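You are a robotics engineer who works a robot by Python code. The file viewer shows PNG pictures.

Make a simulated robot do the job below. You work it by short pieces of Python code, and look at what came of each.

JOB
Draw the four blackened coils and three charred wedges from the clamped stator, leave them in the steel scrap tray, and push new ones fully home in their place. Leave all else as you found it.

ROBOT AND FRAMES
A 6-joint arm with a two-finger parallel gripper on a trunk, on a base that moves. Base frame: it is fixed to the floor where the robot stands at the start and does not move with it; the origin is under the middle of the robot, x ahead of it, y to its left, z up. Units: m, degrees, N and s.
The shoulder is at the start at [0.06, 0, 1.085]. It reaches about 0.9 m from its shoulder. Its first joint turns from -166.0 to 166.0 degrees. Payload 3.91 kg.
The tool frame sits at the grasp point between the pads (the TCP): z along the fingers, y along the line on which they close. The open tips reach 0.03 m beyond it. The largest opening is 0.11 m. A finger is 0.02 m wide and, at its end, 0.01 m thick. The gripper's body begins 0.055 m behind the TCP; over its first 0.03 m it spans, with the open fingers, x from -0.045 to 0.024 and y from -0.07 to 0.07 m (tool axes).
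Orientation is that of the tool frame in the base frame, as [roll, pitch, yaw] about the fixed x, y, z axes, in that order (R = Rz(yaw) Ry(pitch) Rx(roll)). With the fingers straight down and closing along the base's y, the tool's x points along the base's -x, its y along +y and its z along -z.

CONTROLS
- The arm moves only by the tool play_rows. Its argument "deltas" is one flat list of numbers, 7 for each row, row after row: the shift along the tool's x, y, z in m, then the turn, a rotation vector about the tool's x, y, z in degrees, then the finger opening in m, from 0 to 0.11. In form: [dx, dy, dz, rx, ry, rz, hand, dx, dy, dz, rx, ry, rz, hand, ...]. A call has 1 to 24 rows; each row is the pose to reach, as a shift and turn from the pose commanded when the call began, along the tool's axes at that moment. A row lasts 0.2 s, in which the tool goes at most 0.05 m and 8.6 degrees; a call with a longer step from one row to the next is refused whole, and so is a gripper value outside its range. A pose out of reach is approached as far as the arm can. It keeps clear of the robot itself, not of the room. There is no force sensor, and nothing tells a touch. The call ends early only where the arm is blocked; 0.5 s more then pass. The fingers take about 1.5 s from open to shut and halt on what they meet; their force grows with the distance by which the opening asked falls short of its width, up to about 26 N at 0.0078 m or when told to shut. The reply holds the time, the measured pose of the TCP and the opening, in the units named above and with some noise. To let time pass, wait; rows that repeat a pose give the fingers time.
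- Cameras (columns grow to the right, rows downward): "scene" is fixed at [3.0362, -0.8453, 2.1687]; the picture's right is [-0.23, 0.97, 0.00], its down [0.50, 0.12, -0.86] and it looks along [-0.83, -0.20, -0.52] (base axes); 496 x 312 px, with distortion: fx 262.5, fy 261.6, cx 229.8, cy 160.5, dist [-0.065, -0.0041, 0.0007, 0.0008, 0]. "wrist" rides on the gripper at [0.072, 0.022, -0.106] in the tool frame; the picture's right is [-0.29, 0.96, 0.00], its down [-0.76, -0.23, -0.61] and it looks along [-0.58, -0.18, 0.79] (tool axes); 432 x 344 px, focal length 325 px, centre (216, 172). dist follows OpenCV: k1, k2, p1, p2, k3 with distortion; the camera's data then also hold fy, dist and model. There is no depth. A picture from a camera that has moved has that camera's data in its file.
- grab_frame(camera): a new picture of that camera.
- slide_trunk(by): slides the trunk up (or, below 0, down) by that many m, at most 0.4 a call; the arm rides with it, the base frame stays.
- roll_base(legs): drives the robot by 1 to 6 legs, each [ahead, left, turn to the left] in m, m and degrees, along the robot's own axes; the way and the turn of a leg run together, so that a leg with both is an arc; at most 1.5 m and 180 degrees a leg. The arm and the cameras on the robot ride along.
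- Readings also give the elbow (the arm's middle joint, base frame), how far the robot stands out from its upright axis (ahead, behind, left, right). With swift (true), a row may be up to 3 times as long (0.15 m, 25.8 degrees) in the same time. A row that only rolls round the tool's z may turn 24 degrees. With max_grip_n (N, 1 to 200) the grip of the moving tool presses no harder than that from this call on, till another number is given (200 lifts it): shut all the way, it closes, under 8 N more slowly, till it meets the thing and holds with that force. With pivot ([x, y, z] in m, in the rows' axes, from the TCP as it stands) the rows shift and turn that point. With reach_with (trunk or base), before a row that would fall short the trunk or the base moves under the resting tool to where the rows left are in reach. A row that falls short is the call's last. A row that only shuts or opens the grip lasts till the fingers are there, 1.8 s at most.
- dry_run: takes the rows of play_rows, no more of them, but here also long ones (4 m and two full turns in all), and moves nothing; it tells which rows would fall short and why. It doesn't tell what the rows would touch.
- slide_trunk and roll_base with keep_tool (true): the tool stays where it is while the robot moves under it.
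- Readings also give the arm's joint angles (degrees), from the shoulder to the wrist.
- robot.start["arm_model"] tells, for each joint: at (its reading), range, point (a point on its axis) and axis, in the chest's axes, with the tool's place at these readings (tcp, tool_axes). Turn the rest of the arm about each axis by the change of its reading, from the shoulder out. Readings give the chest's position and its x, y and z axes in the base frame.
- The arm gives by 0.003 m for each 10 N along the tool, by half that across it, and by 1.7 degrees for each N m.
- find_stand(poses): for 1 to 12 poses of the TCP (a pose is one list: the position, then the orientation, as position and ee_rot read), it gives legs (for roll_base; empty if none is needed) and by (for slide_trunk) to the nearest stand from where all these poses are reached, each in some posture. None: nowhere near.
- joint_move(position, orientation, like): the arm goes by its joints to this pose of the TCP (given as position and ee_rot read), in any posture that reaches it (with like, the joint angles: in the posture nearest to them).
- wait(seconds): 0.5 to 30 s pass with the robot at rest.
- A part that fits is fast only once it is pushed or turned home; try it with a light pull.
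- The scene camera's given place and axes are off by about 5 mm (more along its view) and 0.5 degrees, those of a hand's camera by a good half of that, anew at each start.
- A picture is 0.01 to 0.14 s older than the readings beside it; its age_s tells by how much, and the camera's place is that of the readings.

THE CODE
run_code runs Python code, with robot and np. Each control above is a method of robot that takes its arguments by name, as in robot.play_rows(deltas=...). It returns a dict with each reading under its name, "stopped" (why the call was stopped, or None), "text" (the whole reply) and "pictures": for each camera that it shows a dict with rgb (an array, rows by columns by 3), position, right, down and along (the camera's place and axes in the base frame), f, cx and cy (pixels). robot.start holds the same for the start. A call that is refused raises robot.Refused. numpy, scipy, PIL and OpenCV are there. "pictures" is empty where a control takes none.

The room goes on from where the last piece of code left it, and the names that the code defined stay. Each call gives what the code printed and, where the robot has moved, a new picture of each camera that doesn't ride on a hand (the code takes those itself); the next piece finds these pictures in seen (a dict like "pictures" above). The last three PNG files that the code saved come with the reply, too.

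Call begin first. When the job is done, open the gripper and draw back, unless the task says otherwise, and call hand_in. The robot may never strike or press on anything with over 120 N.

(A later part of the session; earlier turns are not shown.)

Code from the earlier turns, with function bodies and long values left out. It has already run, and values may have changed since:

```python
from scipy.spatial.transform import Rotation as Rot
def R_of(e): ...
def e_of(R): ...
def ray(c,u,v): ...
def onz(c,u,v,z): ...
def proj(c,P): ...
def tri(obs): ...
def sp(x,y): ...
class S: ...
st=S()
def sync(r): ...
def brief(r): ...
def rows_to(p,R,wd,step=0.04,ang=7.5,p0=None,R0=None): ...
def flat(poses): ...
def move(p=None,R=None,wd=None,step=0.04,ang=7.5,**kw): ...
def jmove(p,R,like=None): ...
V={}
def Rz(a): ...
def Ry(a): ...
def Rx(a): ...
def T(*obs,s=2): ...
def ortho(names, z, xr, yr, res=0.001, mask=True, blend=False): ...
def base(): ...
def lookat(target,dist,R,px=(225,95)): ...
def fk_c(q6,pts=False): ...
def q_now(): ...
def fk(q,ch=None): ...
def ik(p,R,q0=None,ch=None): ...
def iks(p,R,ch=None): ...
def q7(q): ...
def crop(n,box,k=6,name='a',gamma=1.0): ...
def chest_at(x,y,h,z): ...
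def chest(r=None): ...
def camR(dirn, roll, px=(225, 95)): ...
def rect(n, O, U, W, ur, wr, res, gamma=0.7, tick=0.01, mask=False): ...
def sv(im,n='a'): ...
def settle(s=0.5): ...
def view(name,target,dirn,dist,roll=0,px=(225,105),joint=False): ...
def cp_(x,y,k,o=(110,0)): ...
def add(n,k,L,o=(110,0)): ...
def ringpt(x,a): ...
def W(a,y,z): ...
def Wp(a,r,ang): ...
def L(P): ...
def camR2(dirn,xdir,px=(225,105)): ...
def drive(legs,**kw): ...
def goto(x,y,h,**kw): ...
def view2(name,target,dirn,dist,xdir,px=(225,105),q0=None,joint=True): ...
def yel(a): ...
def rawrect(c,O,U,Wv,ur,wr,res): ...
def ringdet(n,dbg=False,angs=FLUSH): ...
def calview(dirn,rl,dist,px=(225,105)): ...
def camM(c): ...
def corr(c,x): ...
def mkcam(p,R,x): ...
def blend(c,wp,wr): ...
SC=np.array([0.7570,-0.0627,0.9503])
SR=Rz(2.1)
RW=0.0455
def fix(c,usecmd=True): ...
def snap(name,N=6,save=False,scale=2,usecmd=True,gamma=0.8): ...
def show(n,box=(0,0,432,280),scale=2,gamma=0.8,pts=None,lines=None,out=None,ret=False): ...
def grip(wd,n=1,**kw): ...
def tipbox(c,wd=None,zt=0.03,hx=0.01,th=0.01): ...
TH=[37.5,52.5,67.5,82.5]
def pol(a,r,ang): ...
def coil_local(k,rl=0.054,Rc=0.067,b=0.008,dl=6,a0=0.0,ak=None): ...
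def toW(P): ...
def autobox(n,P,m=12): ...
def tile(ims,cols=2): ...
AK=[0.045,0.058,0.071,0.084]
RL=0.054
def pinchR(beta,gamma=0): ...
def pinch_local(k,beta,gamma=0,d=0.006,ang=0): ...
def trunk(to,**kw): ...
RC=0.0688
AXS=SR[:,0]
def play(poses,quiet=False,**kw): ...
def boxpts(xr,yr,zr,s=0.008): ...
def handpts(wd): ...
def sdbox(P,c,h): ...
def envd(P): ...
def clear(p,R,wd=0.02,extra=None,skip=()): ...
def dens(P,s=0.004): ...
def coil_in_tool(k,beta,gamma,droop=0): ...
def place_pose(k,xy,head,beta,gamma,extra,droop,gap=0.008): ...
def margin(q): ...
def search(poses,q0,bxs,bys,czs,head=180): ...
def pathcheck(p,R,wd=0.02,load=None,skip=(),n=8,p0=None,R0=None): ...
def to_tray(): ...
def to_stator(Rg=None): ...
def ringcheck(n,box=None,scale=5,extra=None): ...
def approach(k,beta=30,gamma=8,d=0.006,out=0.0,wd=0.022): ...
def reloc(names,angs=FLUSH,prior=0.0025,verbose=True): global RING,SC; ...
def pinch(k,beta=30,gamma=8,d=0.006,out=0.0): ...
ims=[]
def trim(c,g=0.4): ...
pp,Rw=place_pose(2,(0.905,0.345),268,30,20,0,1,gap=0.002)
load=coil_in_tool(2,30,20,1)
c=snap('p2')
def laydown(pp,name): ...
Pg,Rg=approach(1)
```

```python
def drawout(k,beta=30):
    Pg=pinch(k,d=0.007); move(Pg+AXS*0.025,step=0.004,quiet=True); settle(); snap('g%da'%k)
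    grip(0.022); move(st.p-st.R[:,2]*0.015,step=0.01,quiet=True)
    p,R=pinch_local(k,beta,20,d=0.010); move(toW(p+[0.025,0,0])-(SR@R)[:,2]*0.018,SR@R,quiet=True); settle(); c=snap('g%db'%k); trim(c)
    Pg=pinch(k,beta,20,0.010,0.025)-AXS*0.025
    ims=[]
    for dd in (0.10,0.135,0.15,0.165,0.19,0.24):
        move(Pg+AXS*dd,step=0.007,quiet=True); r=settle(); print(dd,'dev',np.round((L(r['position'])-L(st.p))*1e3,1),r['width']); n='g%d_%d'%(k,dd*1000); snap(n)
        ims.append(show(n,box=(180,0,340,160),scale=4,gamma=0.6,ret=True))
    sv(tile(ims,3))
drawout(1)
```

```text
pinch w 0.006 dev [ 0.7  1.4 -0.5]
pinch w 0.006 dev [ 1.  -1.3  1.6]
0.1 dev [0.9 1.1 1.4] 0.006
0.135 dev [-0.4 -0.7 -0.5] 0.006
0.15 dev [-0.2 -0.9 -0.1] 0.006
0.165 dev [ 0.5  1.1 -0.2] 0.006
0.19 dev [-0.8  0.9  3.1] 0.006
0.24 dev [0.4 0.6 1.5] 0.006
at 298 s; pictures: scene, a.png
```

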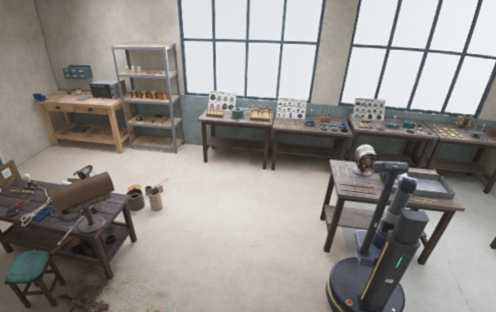

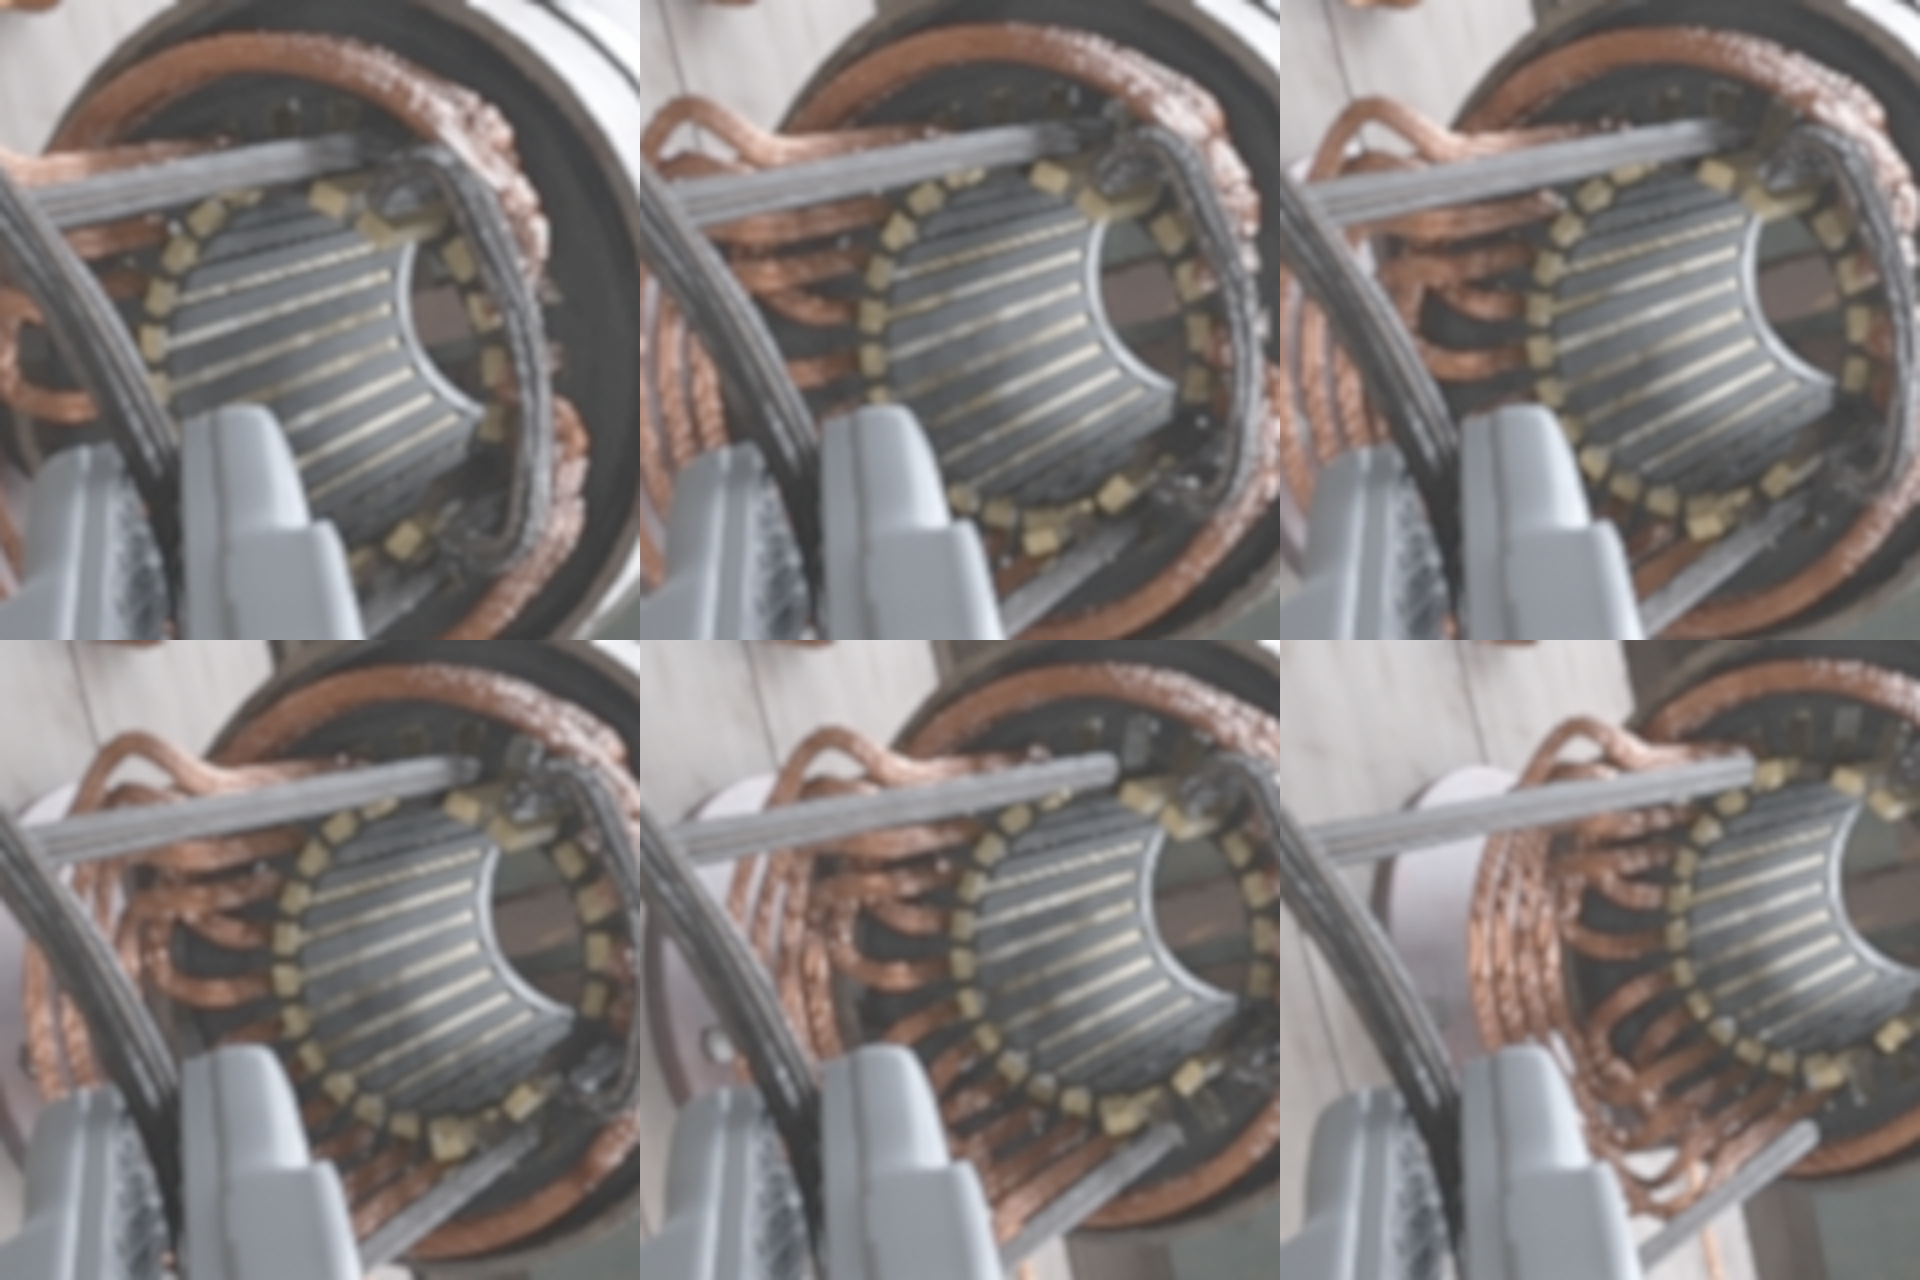

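```python
trim(V['g1_240'],0.6)
move(st.p+[0.01,0,0.03],step=0.015,quiet=True)
pp,Rw=place_pose(1,(0.81,0.59),254,30,20,6,1,gap=0.002); load=coil_in_tool(1,30,20,1)
print(pp,clear(pp,Rw,0.02,load),ik(pp,Rw,[0,40,70,60,80,-10],chest_at(1.43,0.72,180,0.92)),ik(pp+[0,0,.11],Rw,[0,40,70,60,80,-10],chest_at(1.43,0.72,180,0.92)))
for t in (0.02,0.035): print(clear(pp-Rw[:,2]*t,Rw,0.02))
def to_tray(y=0.62,cz=0.88):
    goto(base()[0],y,180); goto(1.43,y,180); trunk(cz)
to_tray(0.72,0.92)
print(pathcheck(pp+[0,0,0.11],Rw,load=load))
move(pp+[0,0,0.11],Rw,step=0.025,ang=6); settle(); c=snap('p1'); show('p1',lines=[load@c['R'].T+c['P']])
```

```text
[0.8071 0.6098 0.8608] [(-2, 'fing', 'tray'), (8, 'load', 'table'), (19, 'body', 'tray'), (32, 'load', 'tray')] (array([  5.4263,  58.6125,  54.573 ,  54.1188,  87.9707, -12.7311]), np.float64(1.0135717011587262e-14)) (array([ 5.4264, 51.4005, 48.1264, 54.5016, 95.9635, -1.6399]), np.float64(1.6645575317603454e-10))
[(2, 'fing', 'tray'), (39, 'body', 'tray'), (57, 'body', 'table'), (57, 'fing', 'table')]
[(1, 'fing', 'tray'), (54, 'body', 'tray'), (65, 'body', 'table'), (65, 'fing', 'table')]
base [1.5799, 0.7108, 179.6] None
t 303.8 p [1.0835, 0.7148, 1.0591] e [118.3, -10.1, -70.6] w 0.006 j [15.8, -2.8, 0.0, 100.6, 57.6, 43.8, 30.4] stop None
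base [1.4279, 0.7201, 179.3] None
t 305.5 p [0.9341, 0.7244, 1.0606] e [118.2, -9.9, -70.2] w 0.006 j [15.8, -2.8, 0.0, 100.4, 57.3, 44.0, 30.7] stop None
chest [1.4285, 0.7223, 0.919]
t 306.7 p [0.9334, 0.7246, 1.1147] e [118.2, -9.9, -70.2] w 0.006 j [15.8, -3.0, 0.0, 99.9, 56.8, 44.4, 31.5] stop None
(56, 'load', 'tray')
t 310.2 p [0.8066, 0.61, 0.9712] e [124.3, -11.6, 0.1] w 0.006 j [5.0, 50.4, 0.0, 49.9, 54.6, 95.3, -2.0] stop None
at 311 s; pictures: scene, p1.png
```

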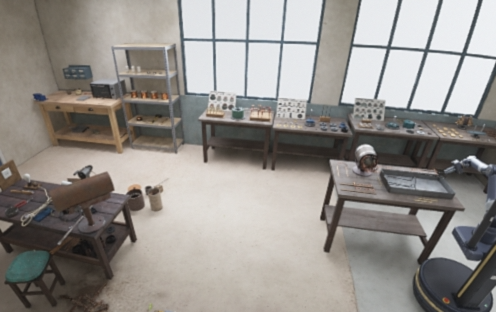

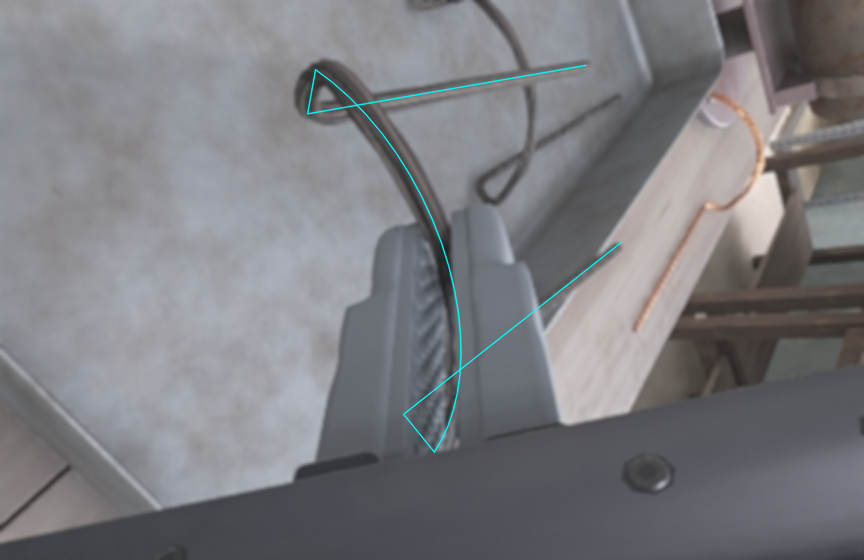

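```python
pp,Rw=place_pose(1,(0.81,0.574),250,30,20,10,1,gap=0.002)
print(pp,clear(pp,Rw,0.02,load),[clear(pp-Rw[:,2]*t,Rw,0.02)[0] for t in (0.02,0.035)],(load@Rw.T+pp)[[0,-1]])
if clear(pp,Rw,0.02)[0][0]>=10:
    move(pp+[0,0,0.11],Rw); laydown(pp,'p1')
    to_stator(); Pg,Rg=approach(0); reloc(['ap'])
```

```text
[0.8082 0.593  0.8752] [(8, 'load', 'table'), (18, 'body', 'tray'), (20, 'fing', 'tray'), (22, 'load', 'tray')] [(21, 'fing', 'tray'), (25, 'fing', 'tray')] [[0.7868 0.385  0.788 ]
 [0.7063 0.4143 0.788 ]]
t 311.4 p [0.808, 0.5916, 0.985] e [128.0, -12.8, -4.6] w 0.006 j [2.8, 47.2, 0.0, 51.4, 52.3, 91.5, 4.0] stop None
t 314.2 p [0.8083, 0.5901, 0.8731] e [128.1, -12.8, -4.6] w 0.006 j [2.7, 54.1, 0.0, 58.9, 52.8, 82.7, -7.3] stop None
(115, 'fing', 'tray')
t 321.5 p [1.0008, 0.7192, 1.0601] e [119.8, -4.1, -81.0] w 0.0202 j [8.8, -15.6, 0.0, 117.8, 44.4, 26.0, 42.8] stop None
base [1.5749, 0.7213, -179.8] None
t 323.1 p [1.1481, 0.713, 1.0575] e [119.9, -4.1, -80.5] w 0.0202 j [8.7, -15.6, 0.0, 117.9, 44.5, 25.8, 42.7] stop None
base [1.5804, -0.0564, -179.3] None
t 327.3 p [1.1502, -0.0688, 1.0601] e [119.7, -4.0, -79.9] w 0.0202 j [11.8, -15.3, 0.0, 117.5, 48.4, 28.1, 38.2] stop None
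chest [1.5786, -0.064, 0.8765]
t 328.5 p [1.1516, -0.0695, 1.0593] e [119.7, -3.9, -79.9] w 0.0202 j [11.5, -17.1, 0.0, 111.4, 38.9, 33.6, 49.3] stop None
t 332.4 p [0.8337, -0.0538, 1.038] e [119.7, -4.5, -80.8] w 0.0221 j [6.2, 34.0, 0.0, 60.3, 31.4, 30.2, 59.0] stop None
reloc n 8 shift mm [-0.6 -0.3 -3.7] rms 0.6903119150038287
at 333 s; pictures: scene, b.png, a.png
```

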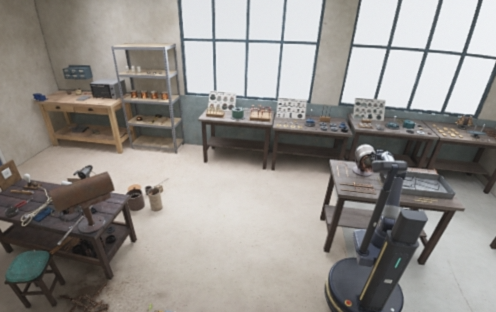

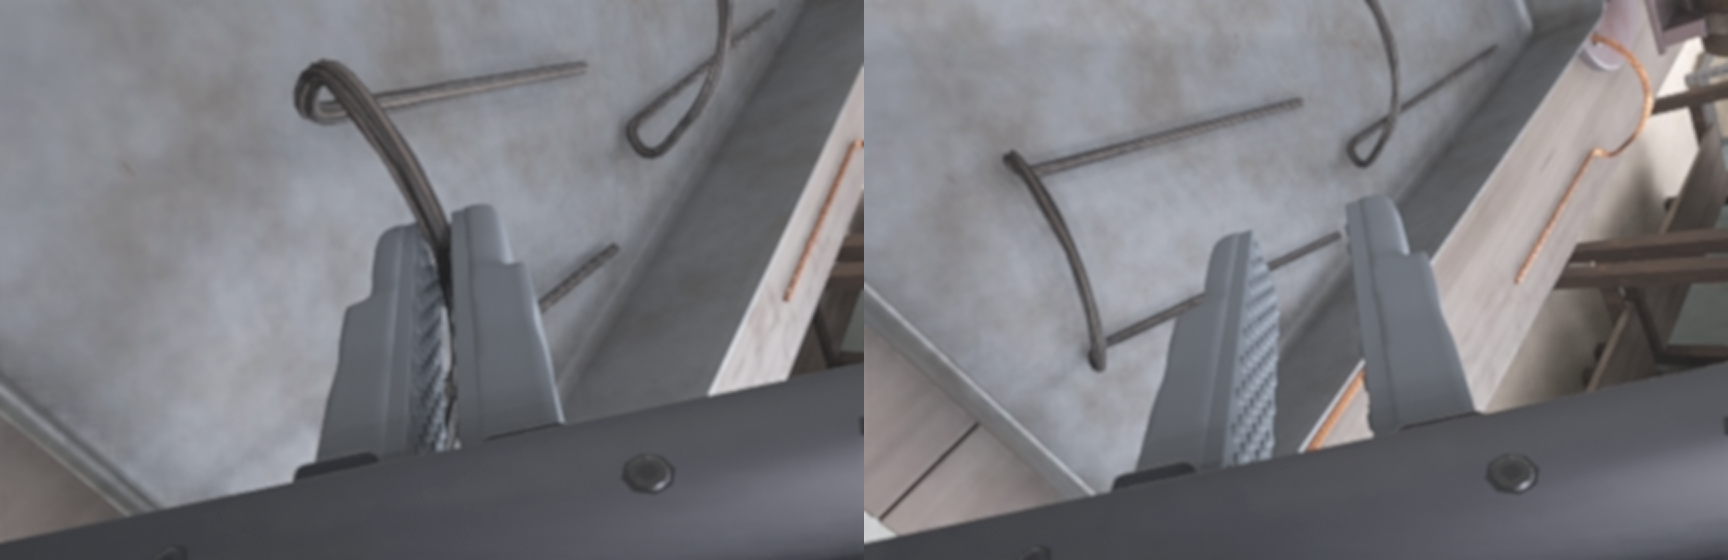

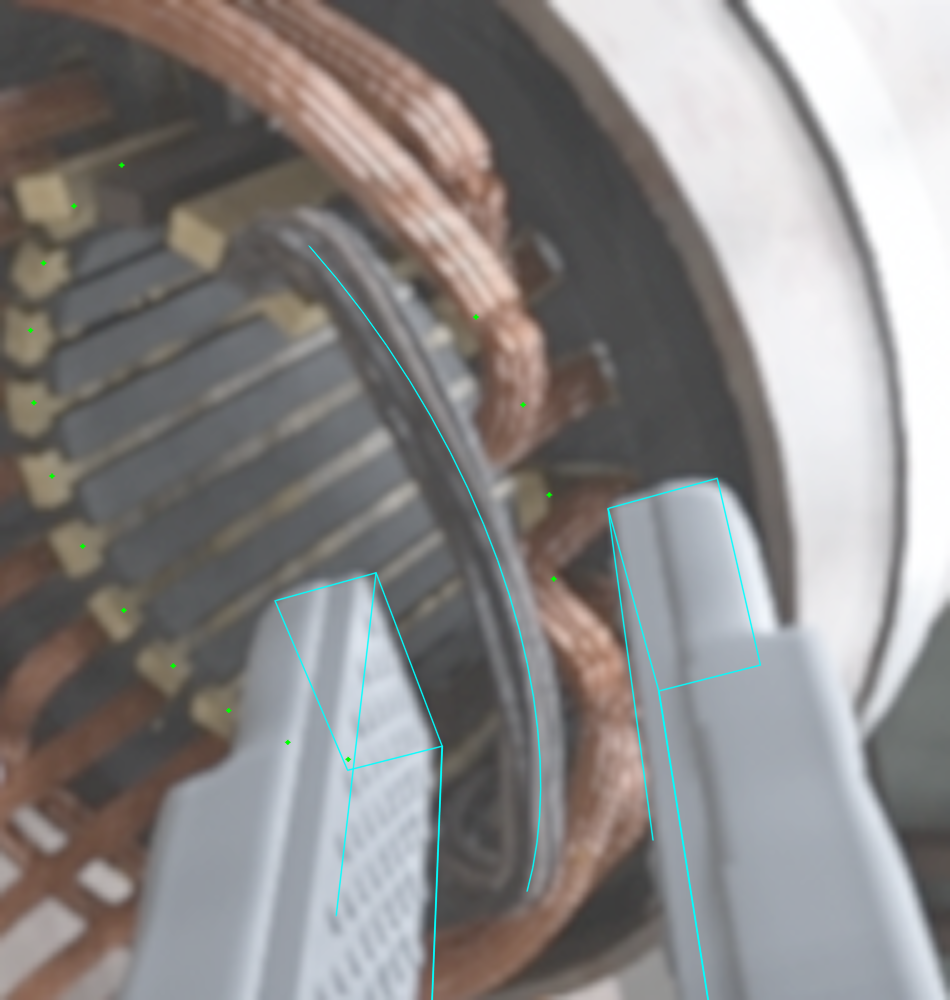

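```python
c=V['ap']; print((c['tp']-c['cp'])*1e3,(c['kp']-c['cp'])*1e3,np.degrees(Rot.from_matrix(c['R']@c['cR'].T).as_rotvec()))
trim(c); drawout(0,35)
```

```text
[-0.5118  0.7219  1.5114] [-0.547  -0.1061  1.775 ] [-0.4242  0.0265  0.1355]
pinch w 0.0056 dev [-1.3  1.5  1.3]
pinch w 0.0056 dev [0.2 1.2 1.9]
0.1 dev [-1.2  1.   0.3] 0.0056
0.135 dev [ 0.6  1.  -1.3] 0.0056
0.15 dev [-0.3  1.9  0. ] 0.0056
0.165 dev [-0.4  1.1 -0.2] 0.0056
0.19 dev [0.8 0.7 0.6] 0.0056
0.24 dev [ 0.8  0.8 -0.3] 0.0056
at 355 s; pictures: scene, a.png
```

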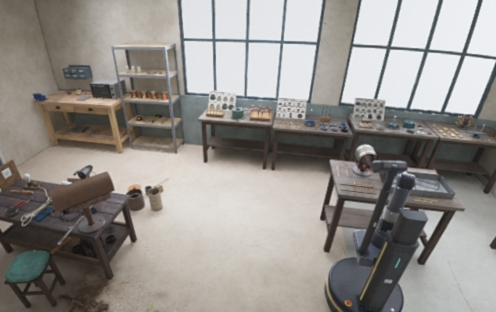

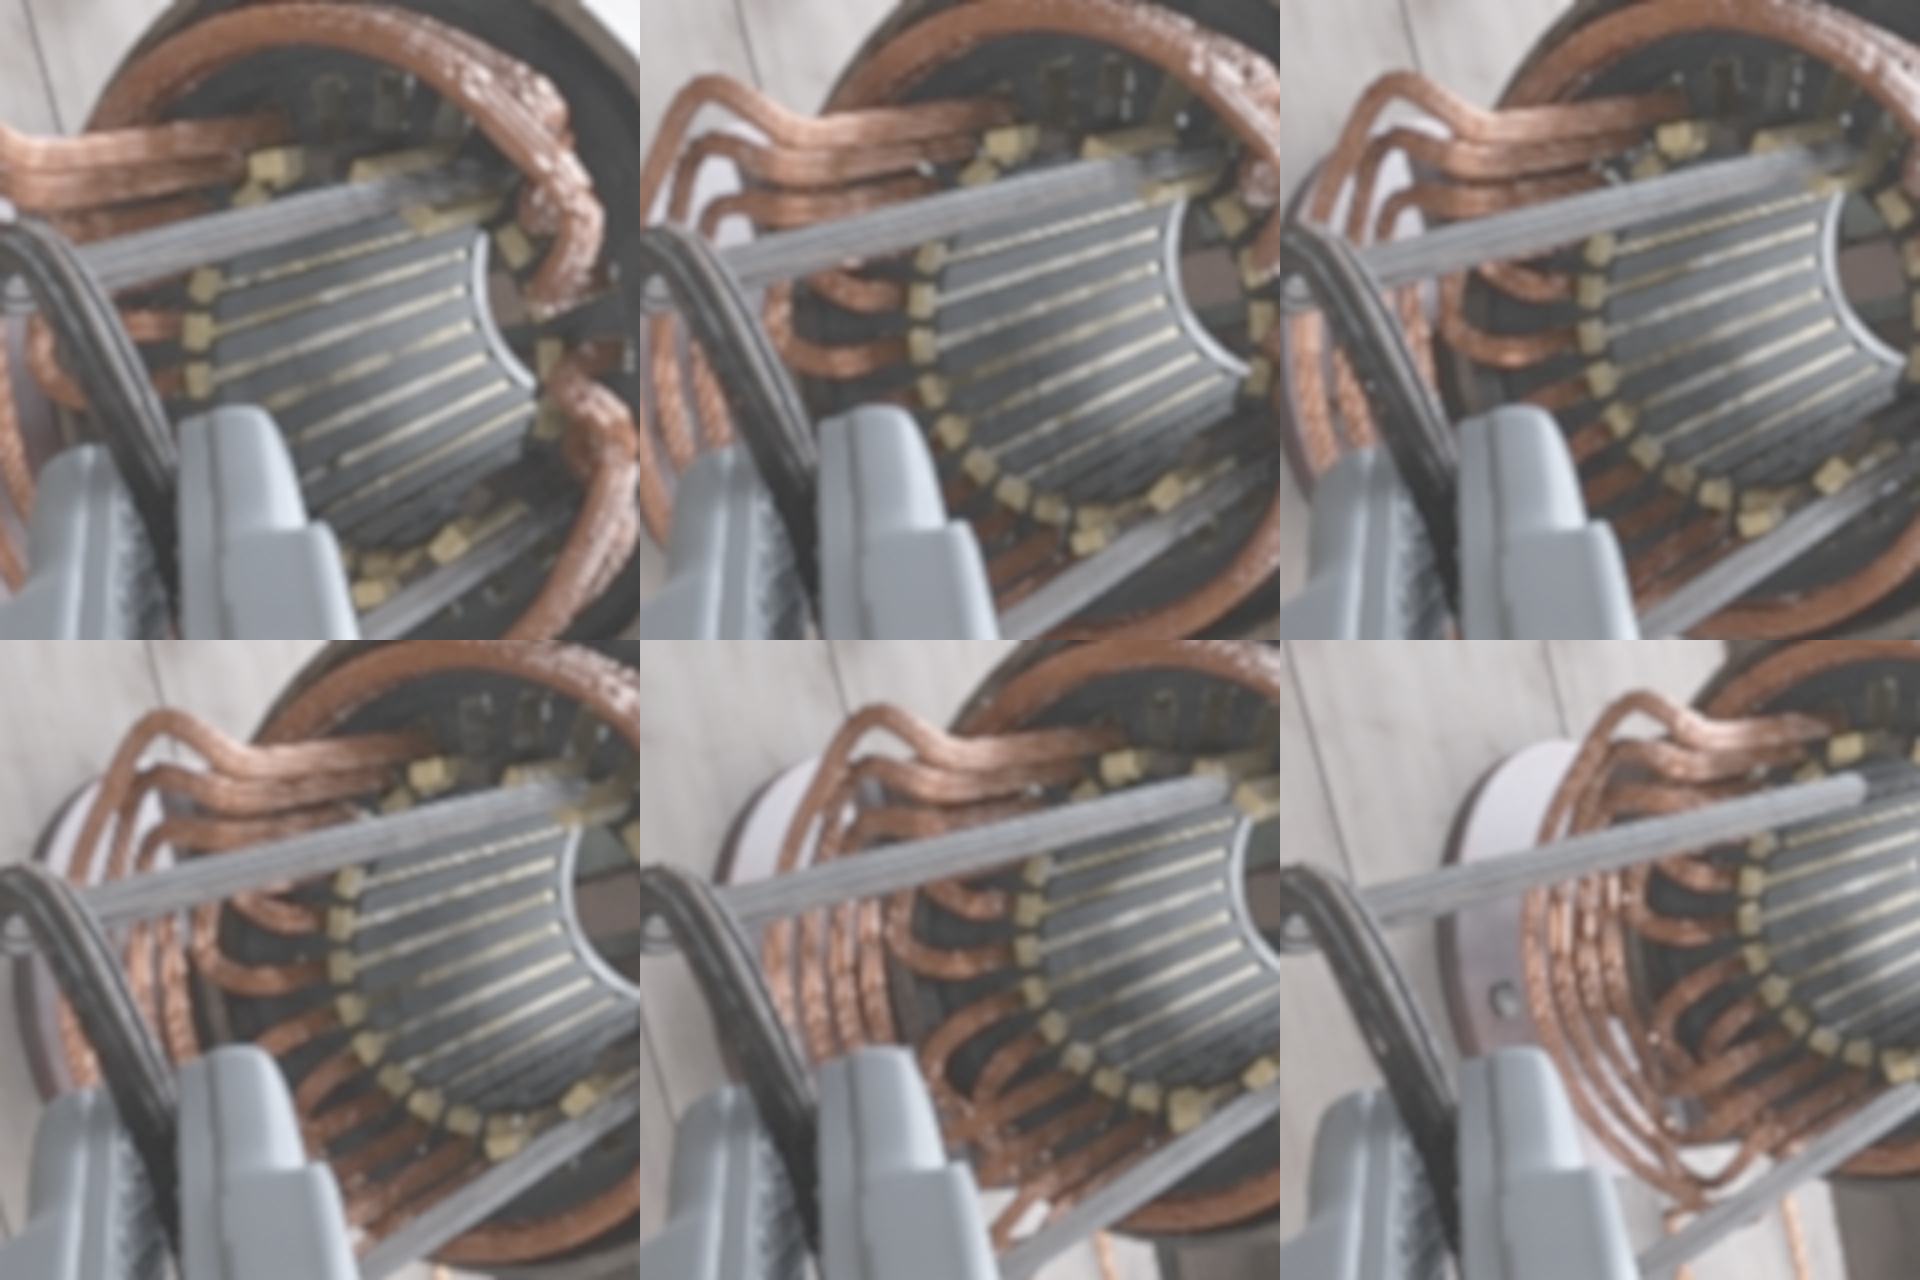

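```python
trim(V['g0_240'],0.6)
move(st.p+[0.01,0,0.03],step=0.015,quiet=True)
load=coil_in_tool(0,35,20,0)
pp,Rw=place_pose(0,(0.915,0.55),266,35,20,10,0,gap=0.002)
print(pp,clear(pp,Rw,0.02,load),[clear(pp-Rw[:,2]*t,Rw,0.02)[0] for t in (0.02,0.035)],(load@Rw.T+pp)[[0,-1]],ik(pp+[0,0,.11],Rw,[0,40,70,60,80,-10],chest_at(1.43,0.72,180,0.92)))
if clear(pp,Rw,0.02)[0][0]>=8:
    to_tray(0.72,0.92); print(pathcheck(pp+[0,0,0.11],Rw,load=load))
    move(pp+[0,0,0.11],Rw,step=0.025,ang=6); laydown(pp,'p0')
```

```text
[0.9079 0.5665 0.8613] [(-2, 'body', 'tray'), (8, 'load', 'table'), (11, 'back', 'tray'), (22, 'load', 'tray')] [(4, 'body', 'tray'), (17, 'body', 'tray')] [[0.9355 0.3724 0.788 ]
 [0.8699 0.377  0.788 ]] (array([-1.7028, 39.1883, 65.1493, 44.2939, 95.8728, -6.2415]), np.float64(4.6743168154608826e-14))
at 356 s; pictures: scene
```

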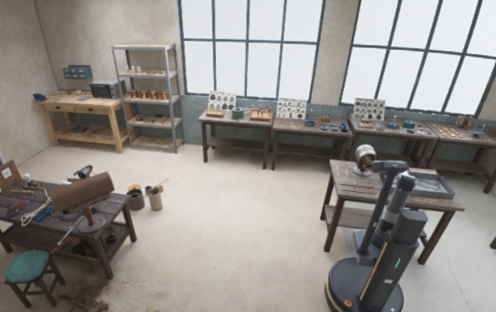

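```python
pp,Rw=place_pose(0,(0.915,0.525),268,35,20,10,0,gap=0.003)
print(pp,clear(pp,Rw,0.02,load),[clear(pp-Rw[:,2]*t,Rw,0.02)[0] for t in (0.02,0.035)],(load@Rw.T+pp)[[0,-1]])
if clear(pp,Rw,0.02)[0][0]>=8:
    to_tray(0.72,0.92); print(pathcheck(pp+[0,0,0.11],Rw,load=load))
    move(pp+[0,0,0.11],Rw,step=0.025,ang=6); laydown(pp,'p0')
```

```text
[0.9074 0.5412 0.8623] [(9, 'load', 'table'), (13, 'back', 'tray'), (14, 'body', 'tray'), (23, 'load', 'tray')] [(14, 'body', 'tray'), (13, 'body', 'tray')] [[0.9417 0.3482 0.789 ]
 [0.876  0.3505 0.789 ]]
base [1.5738, 0.7366, -179.6] None
t 360.9 p [1.0623, 0.7464, 1.0587] e [123.3, -11.5, -71.6] w 0.0056 j [17.3, 1.6, 0.0, 95.8, 51.5, 47.0, 36.5] stop None
base [1.432, 0.7167, -179.3] None
t 362.3 p [0.9215, 0.73, 1.0605] e [123.3, -11.5, -71.5] w 0.0056 j [17.3, 1.5, 0.0, 95.8, 51.5, 47.0, 36.6] stop None
chest [1.4324, 0.7165, 0.9197]
t 363.4 p [0.9202, 0.7308, 1.1035] e [123.4, -11.6, -71.5] w 0.0056 j [17.3, 1.4, 0.0, 95.7, 51.3, 47.2, 36.8] stop None
(60, 'load', 'tray')
t 367.5 p [0.9077, 0.5382, 0.9718] e [133.5, -13.9, 12.4] w 0.0056 j [-3.9, 39.9, 0.0, 63.8, 44.3, 95.7, -5.3] stop None
t 372.1 p [0.9089, 0.5401, 0.859] e [133.5, -13.9, 12.3] w 0.0056 j [-3.7, 47.9, 0.0, 71.0, 44.2, 84.9, -16.0] stop None
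at 377 s; pictures: scene, b.png
```

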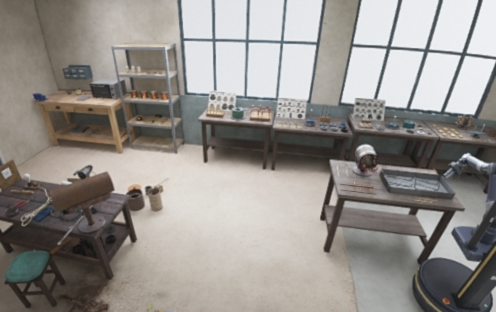

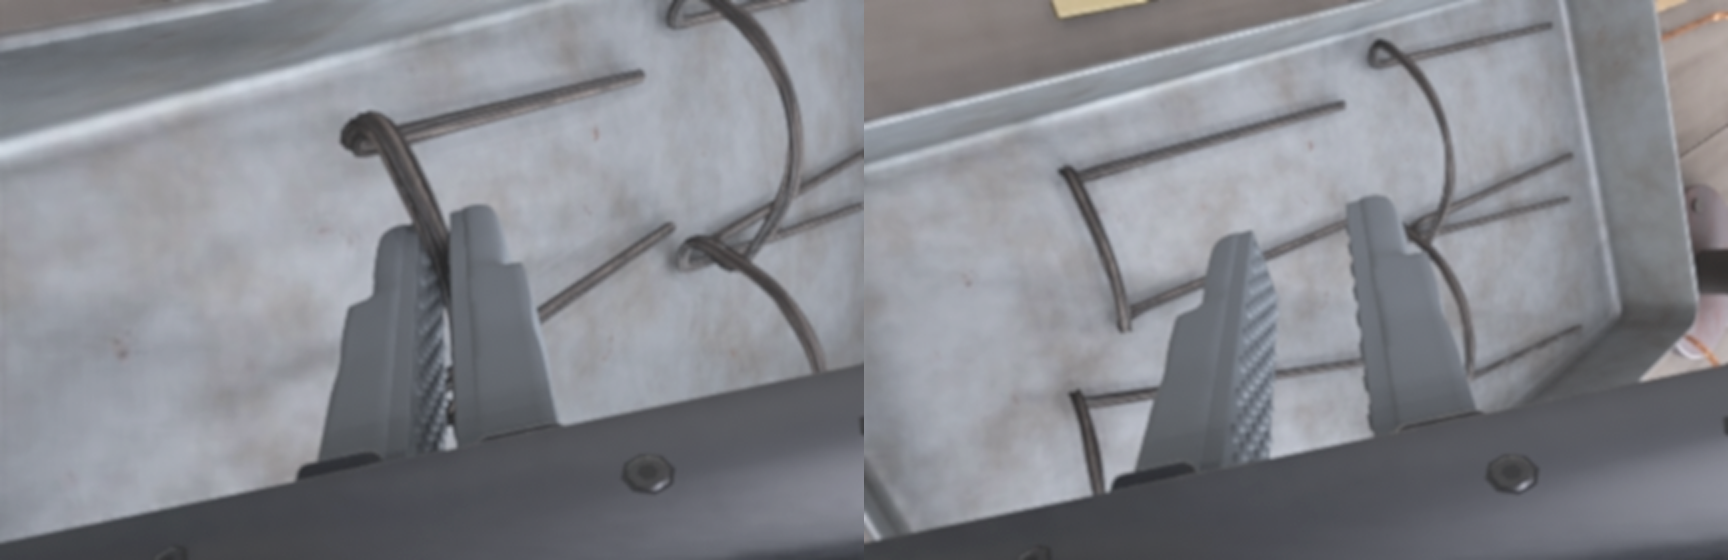

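```python
def to_stator(bx=1.55,by=-0.05,cz=0.80):
    b=base(); R=SR@pinchR(30,8)
    tgt=np.array([b[0]-0.47,b[1]+0.0,1.04]); print(pathcheck(tgt,R)); move(tgt,R,ang=8)
    goto(bx,b[1],180); goto(bx,by,180); trunk(cz,keep_tool=True)
to_stator(1.53,-0.05)
def sview(name,tl,dirl,dist,rl=0,px=(225,85),wd=None,go=True,minclear=8):
    R=SR@camR(dirl,rl,px); p=lookat(toW(tl),dist,R,px); wd=st.w if wd is None else wd
    q,e=ik(p,R); cl=clear(p,R,wd,skip=('head',)); print(name,'tcp',L(p),np.round(q),round(e,2),cl[:2],'copper',cop_clear(p,R,wd))
    if go and e<0.1 and cl[0][0]>minclear and cop_clear(p,R,wd)>minclear:
        move(p,R,wd,quiet=True); settle(); c=snap(name,N=10); trim(c); return c
# remaining copper coils as point sets in stator frame
def loop(th0,th1,ak):
    s_=np.sign(th1-th0); return dens(np.array([pol(0,RL,th0),pol(ak-0.008,RL,th0)]+[pol(ak,RC,t) for t in np.linspace(th0+4*s_,th1-4*s_,25)]+[pol(ak-0.008,RL,th1),pol(0,RL,th1)]),0.002)
COP=np.vstack([loop(180-t,180+t,a) for t,a in zip(TH,AK)]+[loop(s_*t,s_*(180-t),a) for s_ in (1,-1) for t,a in ((7.5,0.030),(22.5,0.018))])
from scipy.spatial import cKDTree
COPT=cKDTree(COP)
def cop_clear(p,R,wd,tree=None):
    P=(np.vstack(list(handpts(wd).values()))@R.T+p-SC)@SR
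    return round(((tree or COPT).query(P)[0].min()-0.004)*1000,1)
move(W(0.25,0,0.09),SR@camR([-1,0,-0.1],0,(225,85)),0.11)
c=sview('w1',[0.015,0,0.015],[-1,0,-0.05],0.19); reloc(['w1'])
sv(rect('w1',W(0.0,0,0),SR[:,1],SR[:,2],(-0.075,0.075),(-0.03,0.075),0.000125,gamma=0.5,tick=0.005))
show('w1',lines=[toW(COP)],out='b')
```

```text
(109, 'body', 'tray')
t 380.0 p [0.9619, 0.7171, 1.0374] e [119.5, -3.8, -81.2] w 0.0202 j [8.8, -6.5, 0.0, 115.8, 56.0, 20.4, 30.2] stop None
base [1.5273, 0.7148, 179.7] None
t 381.4 p [1.0596, 0.7216, 1.0366] e [119.7, -3.6, -81.8] w 0.0202 j [8.9, -6.5, 0.0, 115.7, 55.9, 20.5, 30.3] stop None
base [1.5397, -0.0436, -179.3] None
t 385.6 p [1.07, -0.0481, 1.0382] e [119.6, -3.6, -81.0] w 0.0202 j [11.3, -6.3, 0.0, 115.3, 58.5, 22.7, 27.2] stop None
chest [1.5372, -0.0547, 0.803]
t 387.8 p [1.0686, -0.0485, 1.0387] e [119.6, -3.6, -80.9] w 0.0202 j [11.2, -11.0, 0.0, 98.4, 31.8, 38.4, 57.7] stop None
t 390.7 p [1.0078, -0.0534, 1.0357] e [174.3, 62.5, 1.7] w 0.1096 j [6.4, -2.0, 0.0, 93.0, 26.2, 29.6, -26.3] stop None
w1 tcp [0.0775 0.0112 0.0456] [  3.  26.  70.  27.  21. -27.] 0.0 [(33, 'fing', 'stator'), (92, 'fing', 'stand')] copper 9.1
reloc n 11 shift mm [ 0.3  0.1 -0.6] rms 0.723915547463652
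at 393 s; pictures: scene, a.png, b.png
```

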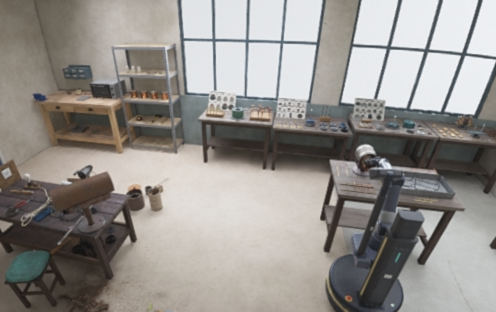

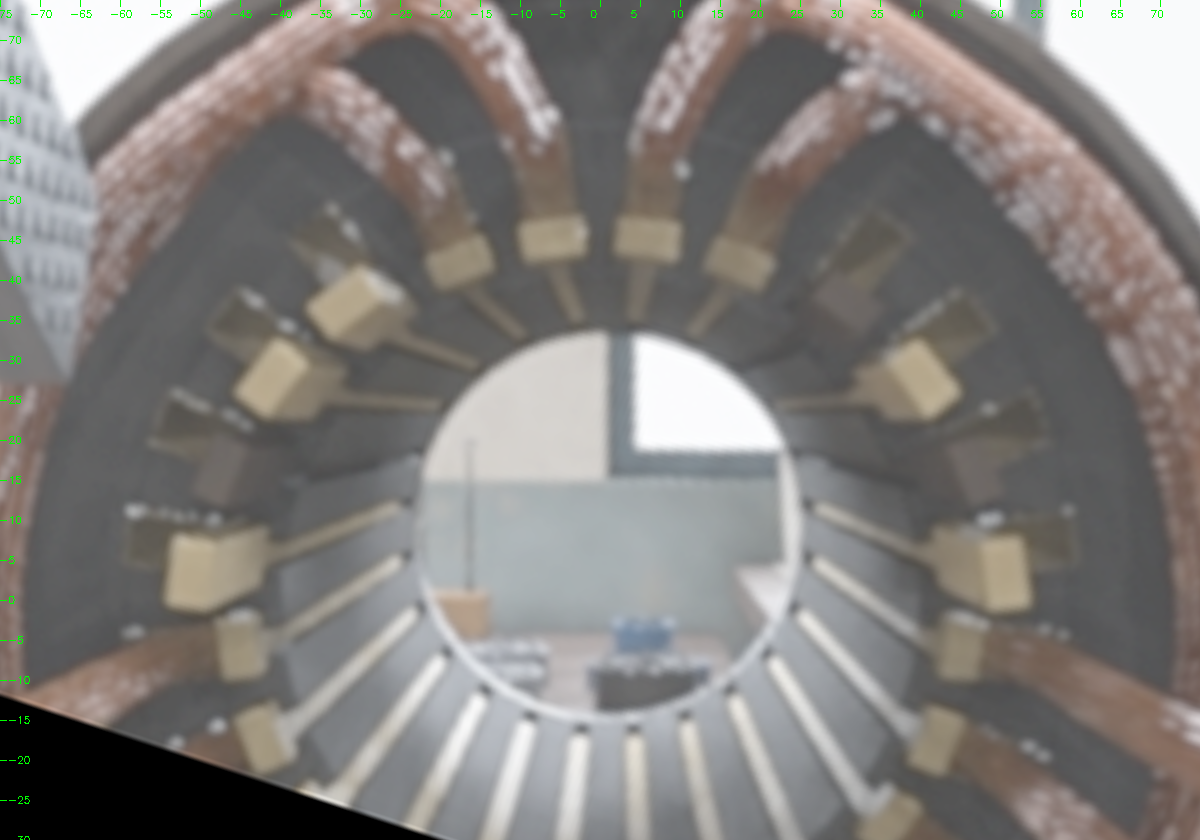

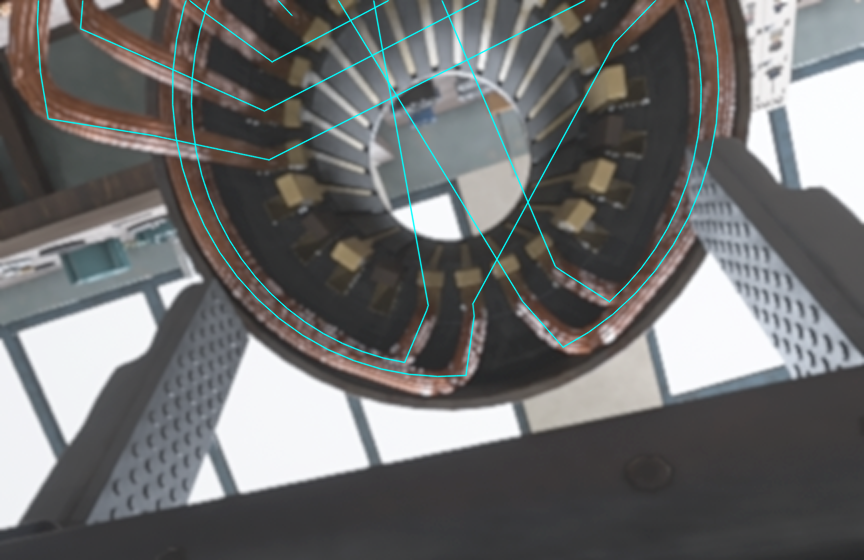

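```python
move(st.p+AXS*0.04+[0,0,0.02],quiet=True); grip(0.0)
c=sview('w2',[0.015,0.04,0.02],[-1,0.7,-0.25],0.21,px=(225,55))
move(W(0.14,0,0.08),SR@camR([-1,0,-0.2],0,(225,55)),quiet=True)
c=sview('w3',[0.015,-0.04,0.02],[-1,-0.7,-0.25],0.21,px=(225,55))
def wedge_box(ang,a1,a0=0,hw=0.0042,ht=0.0027,r=None):
    r=RW if r is None else r
    Rr=Rx(-ang); e=lambda a:[[a,-hw,r-ht],[a,hw,r-ht],[a,hw,r+ht],[a,-hw,r+ht],[a,-hw,r-ht]]
    return toW(np.array(e(a1))@Rr.T)
sv(tile([show(n,box=(150,0,300,115),scale=6,gamma=0.45,ret=True) for n in ('w2','w3') if n in V]))
```

```text
w2 tcp [0.0866 0.0069 0.0742] [-11.  29.  57. -47.  50.  59.] 0.0 [(47, 'fing', 'stator'), (92, 'body', 'stator')] copper 20.8
w3 tcp [0.0706 0.016  0.0742] [ 13.  37.  45.  52.  63. -62.] 0.0 [(32, 'fing', 'stator'), (78, 'body', 'stator')] copper 9.8
at 403 s; pictures: scene, a.png
```

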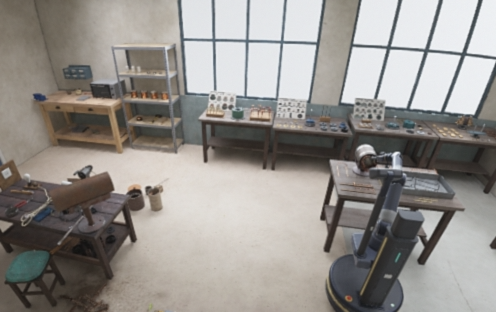

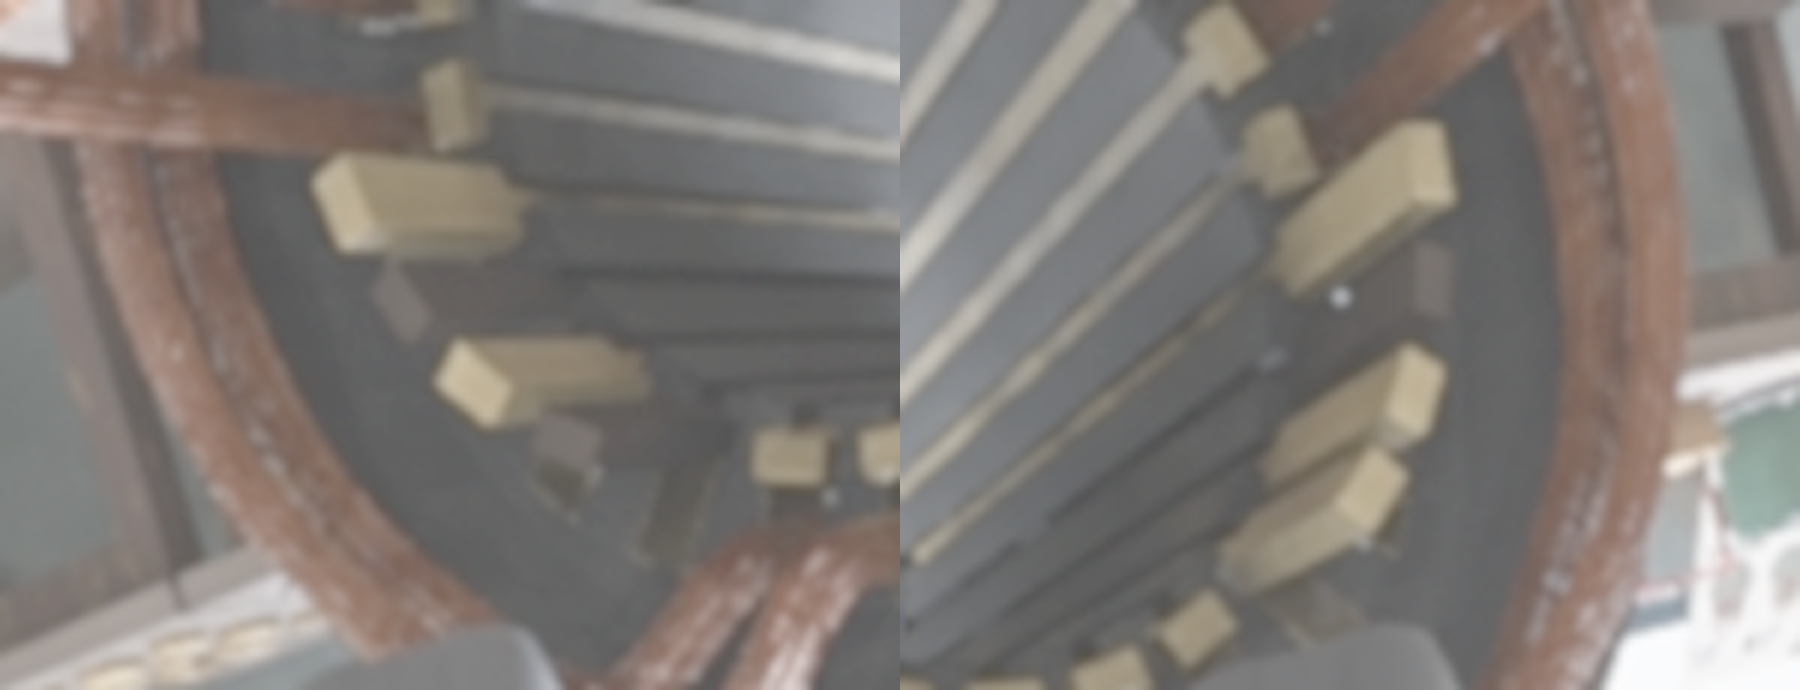

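```python
def r1(x,y): return proj(V['w1'],W(0,-0.075+x*0.000125,0.075-y*0.000125))[0]
o1={82.5:r1(1007,572),67.5:r1(977,467),52.5:r1(924,381),37.5:r1(838,307),-37.5:r1(342,307),-52.5:r1(272,377),-67.5:r1(217,467),-82.5:r1(187,573),97.5:r1(962,646),22.5:r1(744,262),-22.5:r1(460,262),-97.5:r1(238,648)}
o2={82.5:(340,202),67.5:(402,305),52.5:(474,383),37.5:(566,442),97.5:(443,105),22.5:(790,459)}
o3={-82.5:(531,163),-67.5:(532,282),-52.5:(514,393),-37.5:(471,492),-97.5:(384,145),-22.5:(297,632)}
for n,oo in (('w2',o2),('w3',o3)):
    for a,xy in oo.items():
        P,e=tri([(V['w1'],*o1[a]),(V[n],*cp_(*xy,6,(150,0)))]); l=L(P)
        print(a,'a %.1f r %.1f ang %.1f'%(l[0]*1e3,np.hypot(l[1],l[2])*1e3,np.degrees(np.arctan2(l[1],l[2]))),e)
```

```text
82.5 a 24.3 r 45.0 ang 83.3 [[0.1, -0.9], [-0.1, 0.9]]
67.5 a 23.4 r 44.8 ang 68.0 [[0.1, -1.0], [-0.1, 0.9]]
52.5 a 23.3 r 44.5 ang 53.5 [[0.1, -0.6], [-0.1, 0.6]]
37.5 a 24.8 r 43.8 ang 37.0 [[-0.0, 0.3], [0.0, -0.3]]
97.5 a 2.2 r 45.0 ang 97.4 [[0.1, -0.7], [-0.1, 0.7]]
22.5 a -0.3 r 45.4 ang 23.1 [[0.1, -0.8], [-0.2, 0.9]]
-82.5 a 22.4 r 46.0 ang -83.4 [[-0.2, -0.2], [0.2, 0.2]]
-67.5 a 22.0 r 45.6 ang -68.4 [[-0.6, -0.7], [0.5, 0.6]]
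-52.5 a 22.4 r 45.2 ang -53.3 [[-0.4, -0.4], [0.3, 0.4]]
-37.5 a 21.3 r 45.3 ang -39.3 [[-0.1, -0.1], [0.1, 0.1]]
-97.5 a -0.4 r 45.7 ang -97.9 [[-0.3, -0.4], [0.3, 0.4]]
-22.5 a -0.0 r 45.4 ang -22.5 [[-0.3, -0.3], [0.3, 0.3]]
at 403 s; pictures: none, as the robot has not moved
```

```python
ims=[]
for n in ('f25','g3a','f60'):
    c=V[n]; ims.append(rect(n,c['P']+c['R'][:,0]*0.01+c['R'][:,1]*c['width']/2,c['R'][:,1],c['R'][:,2],(-0.008,0.03),(-0.03,0.036),0.0001,tick=0.005,gamma=0.7))
sv(np.hstack(ims))
```

```text
at 403 s; pictures: a.png
```

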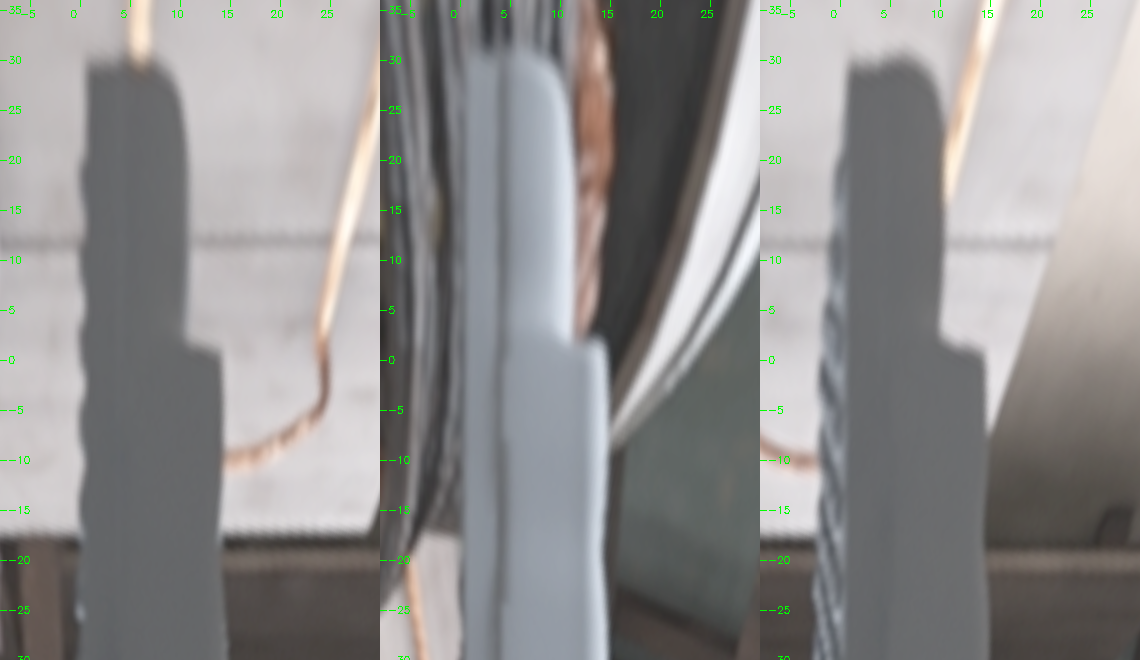

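```python
def handpts(wd,fine=0.003):
    f=[]
    for s_ in (1,-1):
        for (z0,z1,t) in ((0.002,0.03,0.0108),(-0.035,0.002,0.015),(-0.055,-0.035,0.02)):
            P=boxpts((-0.01,0.01),(wd/2,wd/2+t),(z0,z1),fine if z1>0.01 else 0.003); P[:,1]*=s_; f.append(P)
    return dict(fing=np.vstack(f),body=boxpts((-0.045,0.024),(-0.07,0.07),(-0.085,-0.055)),back=np.vstack([boxpts((-0.05,0.05),(-0.07,0.07),(-0.12,-0.085)),boxpts((-0.045,0.045),(-0.045,0.045),(-0.25,-0.12))]),cam=boxpts((0.05,0.10),(-0.006,0.044),(-0.135,-0.085)))
AW=0.0228
def wedge_clear(p,R,wd,angs,ends=None):
    P=(handpts(wd,0.001)['fing']@R.T+p-SC)@SR; o={}
    for a in angs:
        e=AW if ends is None else ends.get(a,AW)
        Q=P@Rx(-a); o[a]=round(sdbox(Q,np.array([e/2,0,RW]),np.array([e/2,0.0042,0.0027])).min()*1e3,1)
    return o
def corner_local(ang,phi,d,aend=AW,toff=0.0):
    # closing axis radial, hand leaning toward the top, camera underneath; leading corner is tool -x
    er=pol(0,1,ang); up=-np.sign(ang)*pol(0,1,ang+90); ea=np.array([1.,0,0]); f=np.radians(phi)
    z=-ea*np.cos(f)-up*np.sin(f); x=ea*np.sin(f)-up*np.cos(f); R=np.stack([x,np.cross(z,x),z],1)
    corner=pol(aend-d,RW,ang)+up*toff
    return corner-R@np.array([-0.01,0,0.03]),R
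GOOD=[82.5,52.5,-37.5,-52.5,-82.5]
for ang,nb in ((37.5,[52.5]),(67.5,[52.5,82.5]),(-67.5,[-52.5,-82.5])):
    for phi,d,toff in ((45,0.006,0),(45,0.007,0),(45,0.009,0.003)):
        p,R=corner_local(ang,phi,d,toff=toff); P=toW(p); Rw=SR@R; q,e=ik(P,Rw,[3,26,60,0,50,0])
        print(ang,phi,d,toff,'cop',cop_clear(P,Rw,0.011),cop_clear(P,Rw,0.005),'nb',wedge_clear(P,Rw,0.011,nb),wedge_clear(P,Rw,0.005,nb),np.round(q),round(e,2),clear(P,Rw,0.011,skip=('head',))[:1])
```

```text
37.5 45 0.006 0 cop 1.5 3.1 nb {52.5: np.float64(2.5)} {52.5: np.float64(0.9)} [-11.  39.  49. -56.  54.   6.] 0.0 [(9, 'fing', 'stator')]
37.5 45 0.007 0 cop 1.3 2.2 nb {52.5: np.float64(2.3)} {52.5: np.float64(0.1)} [-11.  39.  49. -56.  54.   6.] 0.0 [(8, 'fing', 'stator')]
37.5 45 0.009 0.003 cop -0.2 0.1 nb {52.5: np.float64(2.5)} {52.5: np.float64(0.9)} [-11.  40.  48. -56.  55.   5.] 0.0 [(6, 'fing', 'stator')]
67.5 45 0.006 0 cop 1.5 3.2 nb {52.5: np.float64(2.5), 82.5: np.float64(2.5)} {52.5: np.float64(0.8), 82.5: np.float64(0.9)} [ -3.  37.  46. -22.  51.  -1.] 0.0 [(9, 'fing', 'stator')]
67.5 45 0.007 0 cop 1.2 2.3 nb {52.5: np.float64(2.3), 82.5: np.float64(2.3)} {52.5: np.float64(0.3), 82.5: np.float64(0.1)} [ -3.  38.  46. -22.  51.  -1.] 0.0 [(8, 'fing', 'stator')]
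67.5 45 0.009 0.003 cop -0.2 0.1 nb {52.5: np.float64(1.1), 82.5: np.float64(2.5)} {52.5: np.float64(-1.4), 82.5: np.float64(0.9)} [ -3.  38.  45. -21.  52.  -2.] 0.0 [(6, 'fing', 'stator')]
-67.5 45 0.006 0 cop 1.5 3.2 nb {-52.5: np.float64(2.5), -82.5: np.float64(2.5)} {-52.5: np.float64(0.8), -82.5: np.float64(0.9)} [ 1. 38. 46. 23. 52. -0.] 0.0 [(9, 'fing', 'stator')]
-67.5 45 0.007 0 cop 1.2 2.3 nb {-52.5: np.float64(2.3), -82.5: np.float64(2.3)} {-52.5: np.float64(0.3), -82.5: np.float64(0.1)} [ 1. 38. 46. 23. 52. -0.] 0.0 [(8, 'fing', 'stator')]
-67.5 45 0.009 0.003 cop -0.2 0.1 nb {-52.5: np.float64(1.1), -82.5: np.float64(2.5)} {-52.5: np.float64(-1.4), -82.5: np.float64(0.9)} [ 1. 38. 45. 23. 53.  0.] 0.0 [(6, 'fing', 'stator')]
at 403 s; pictures: none, as the robot has not moved
```

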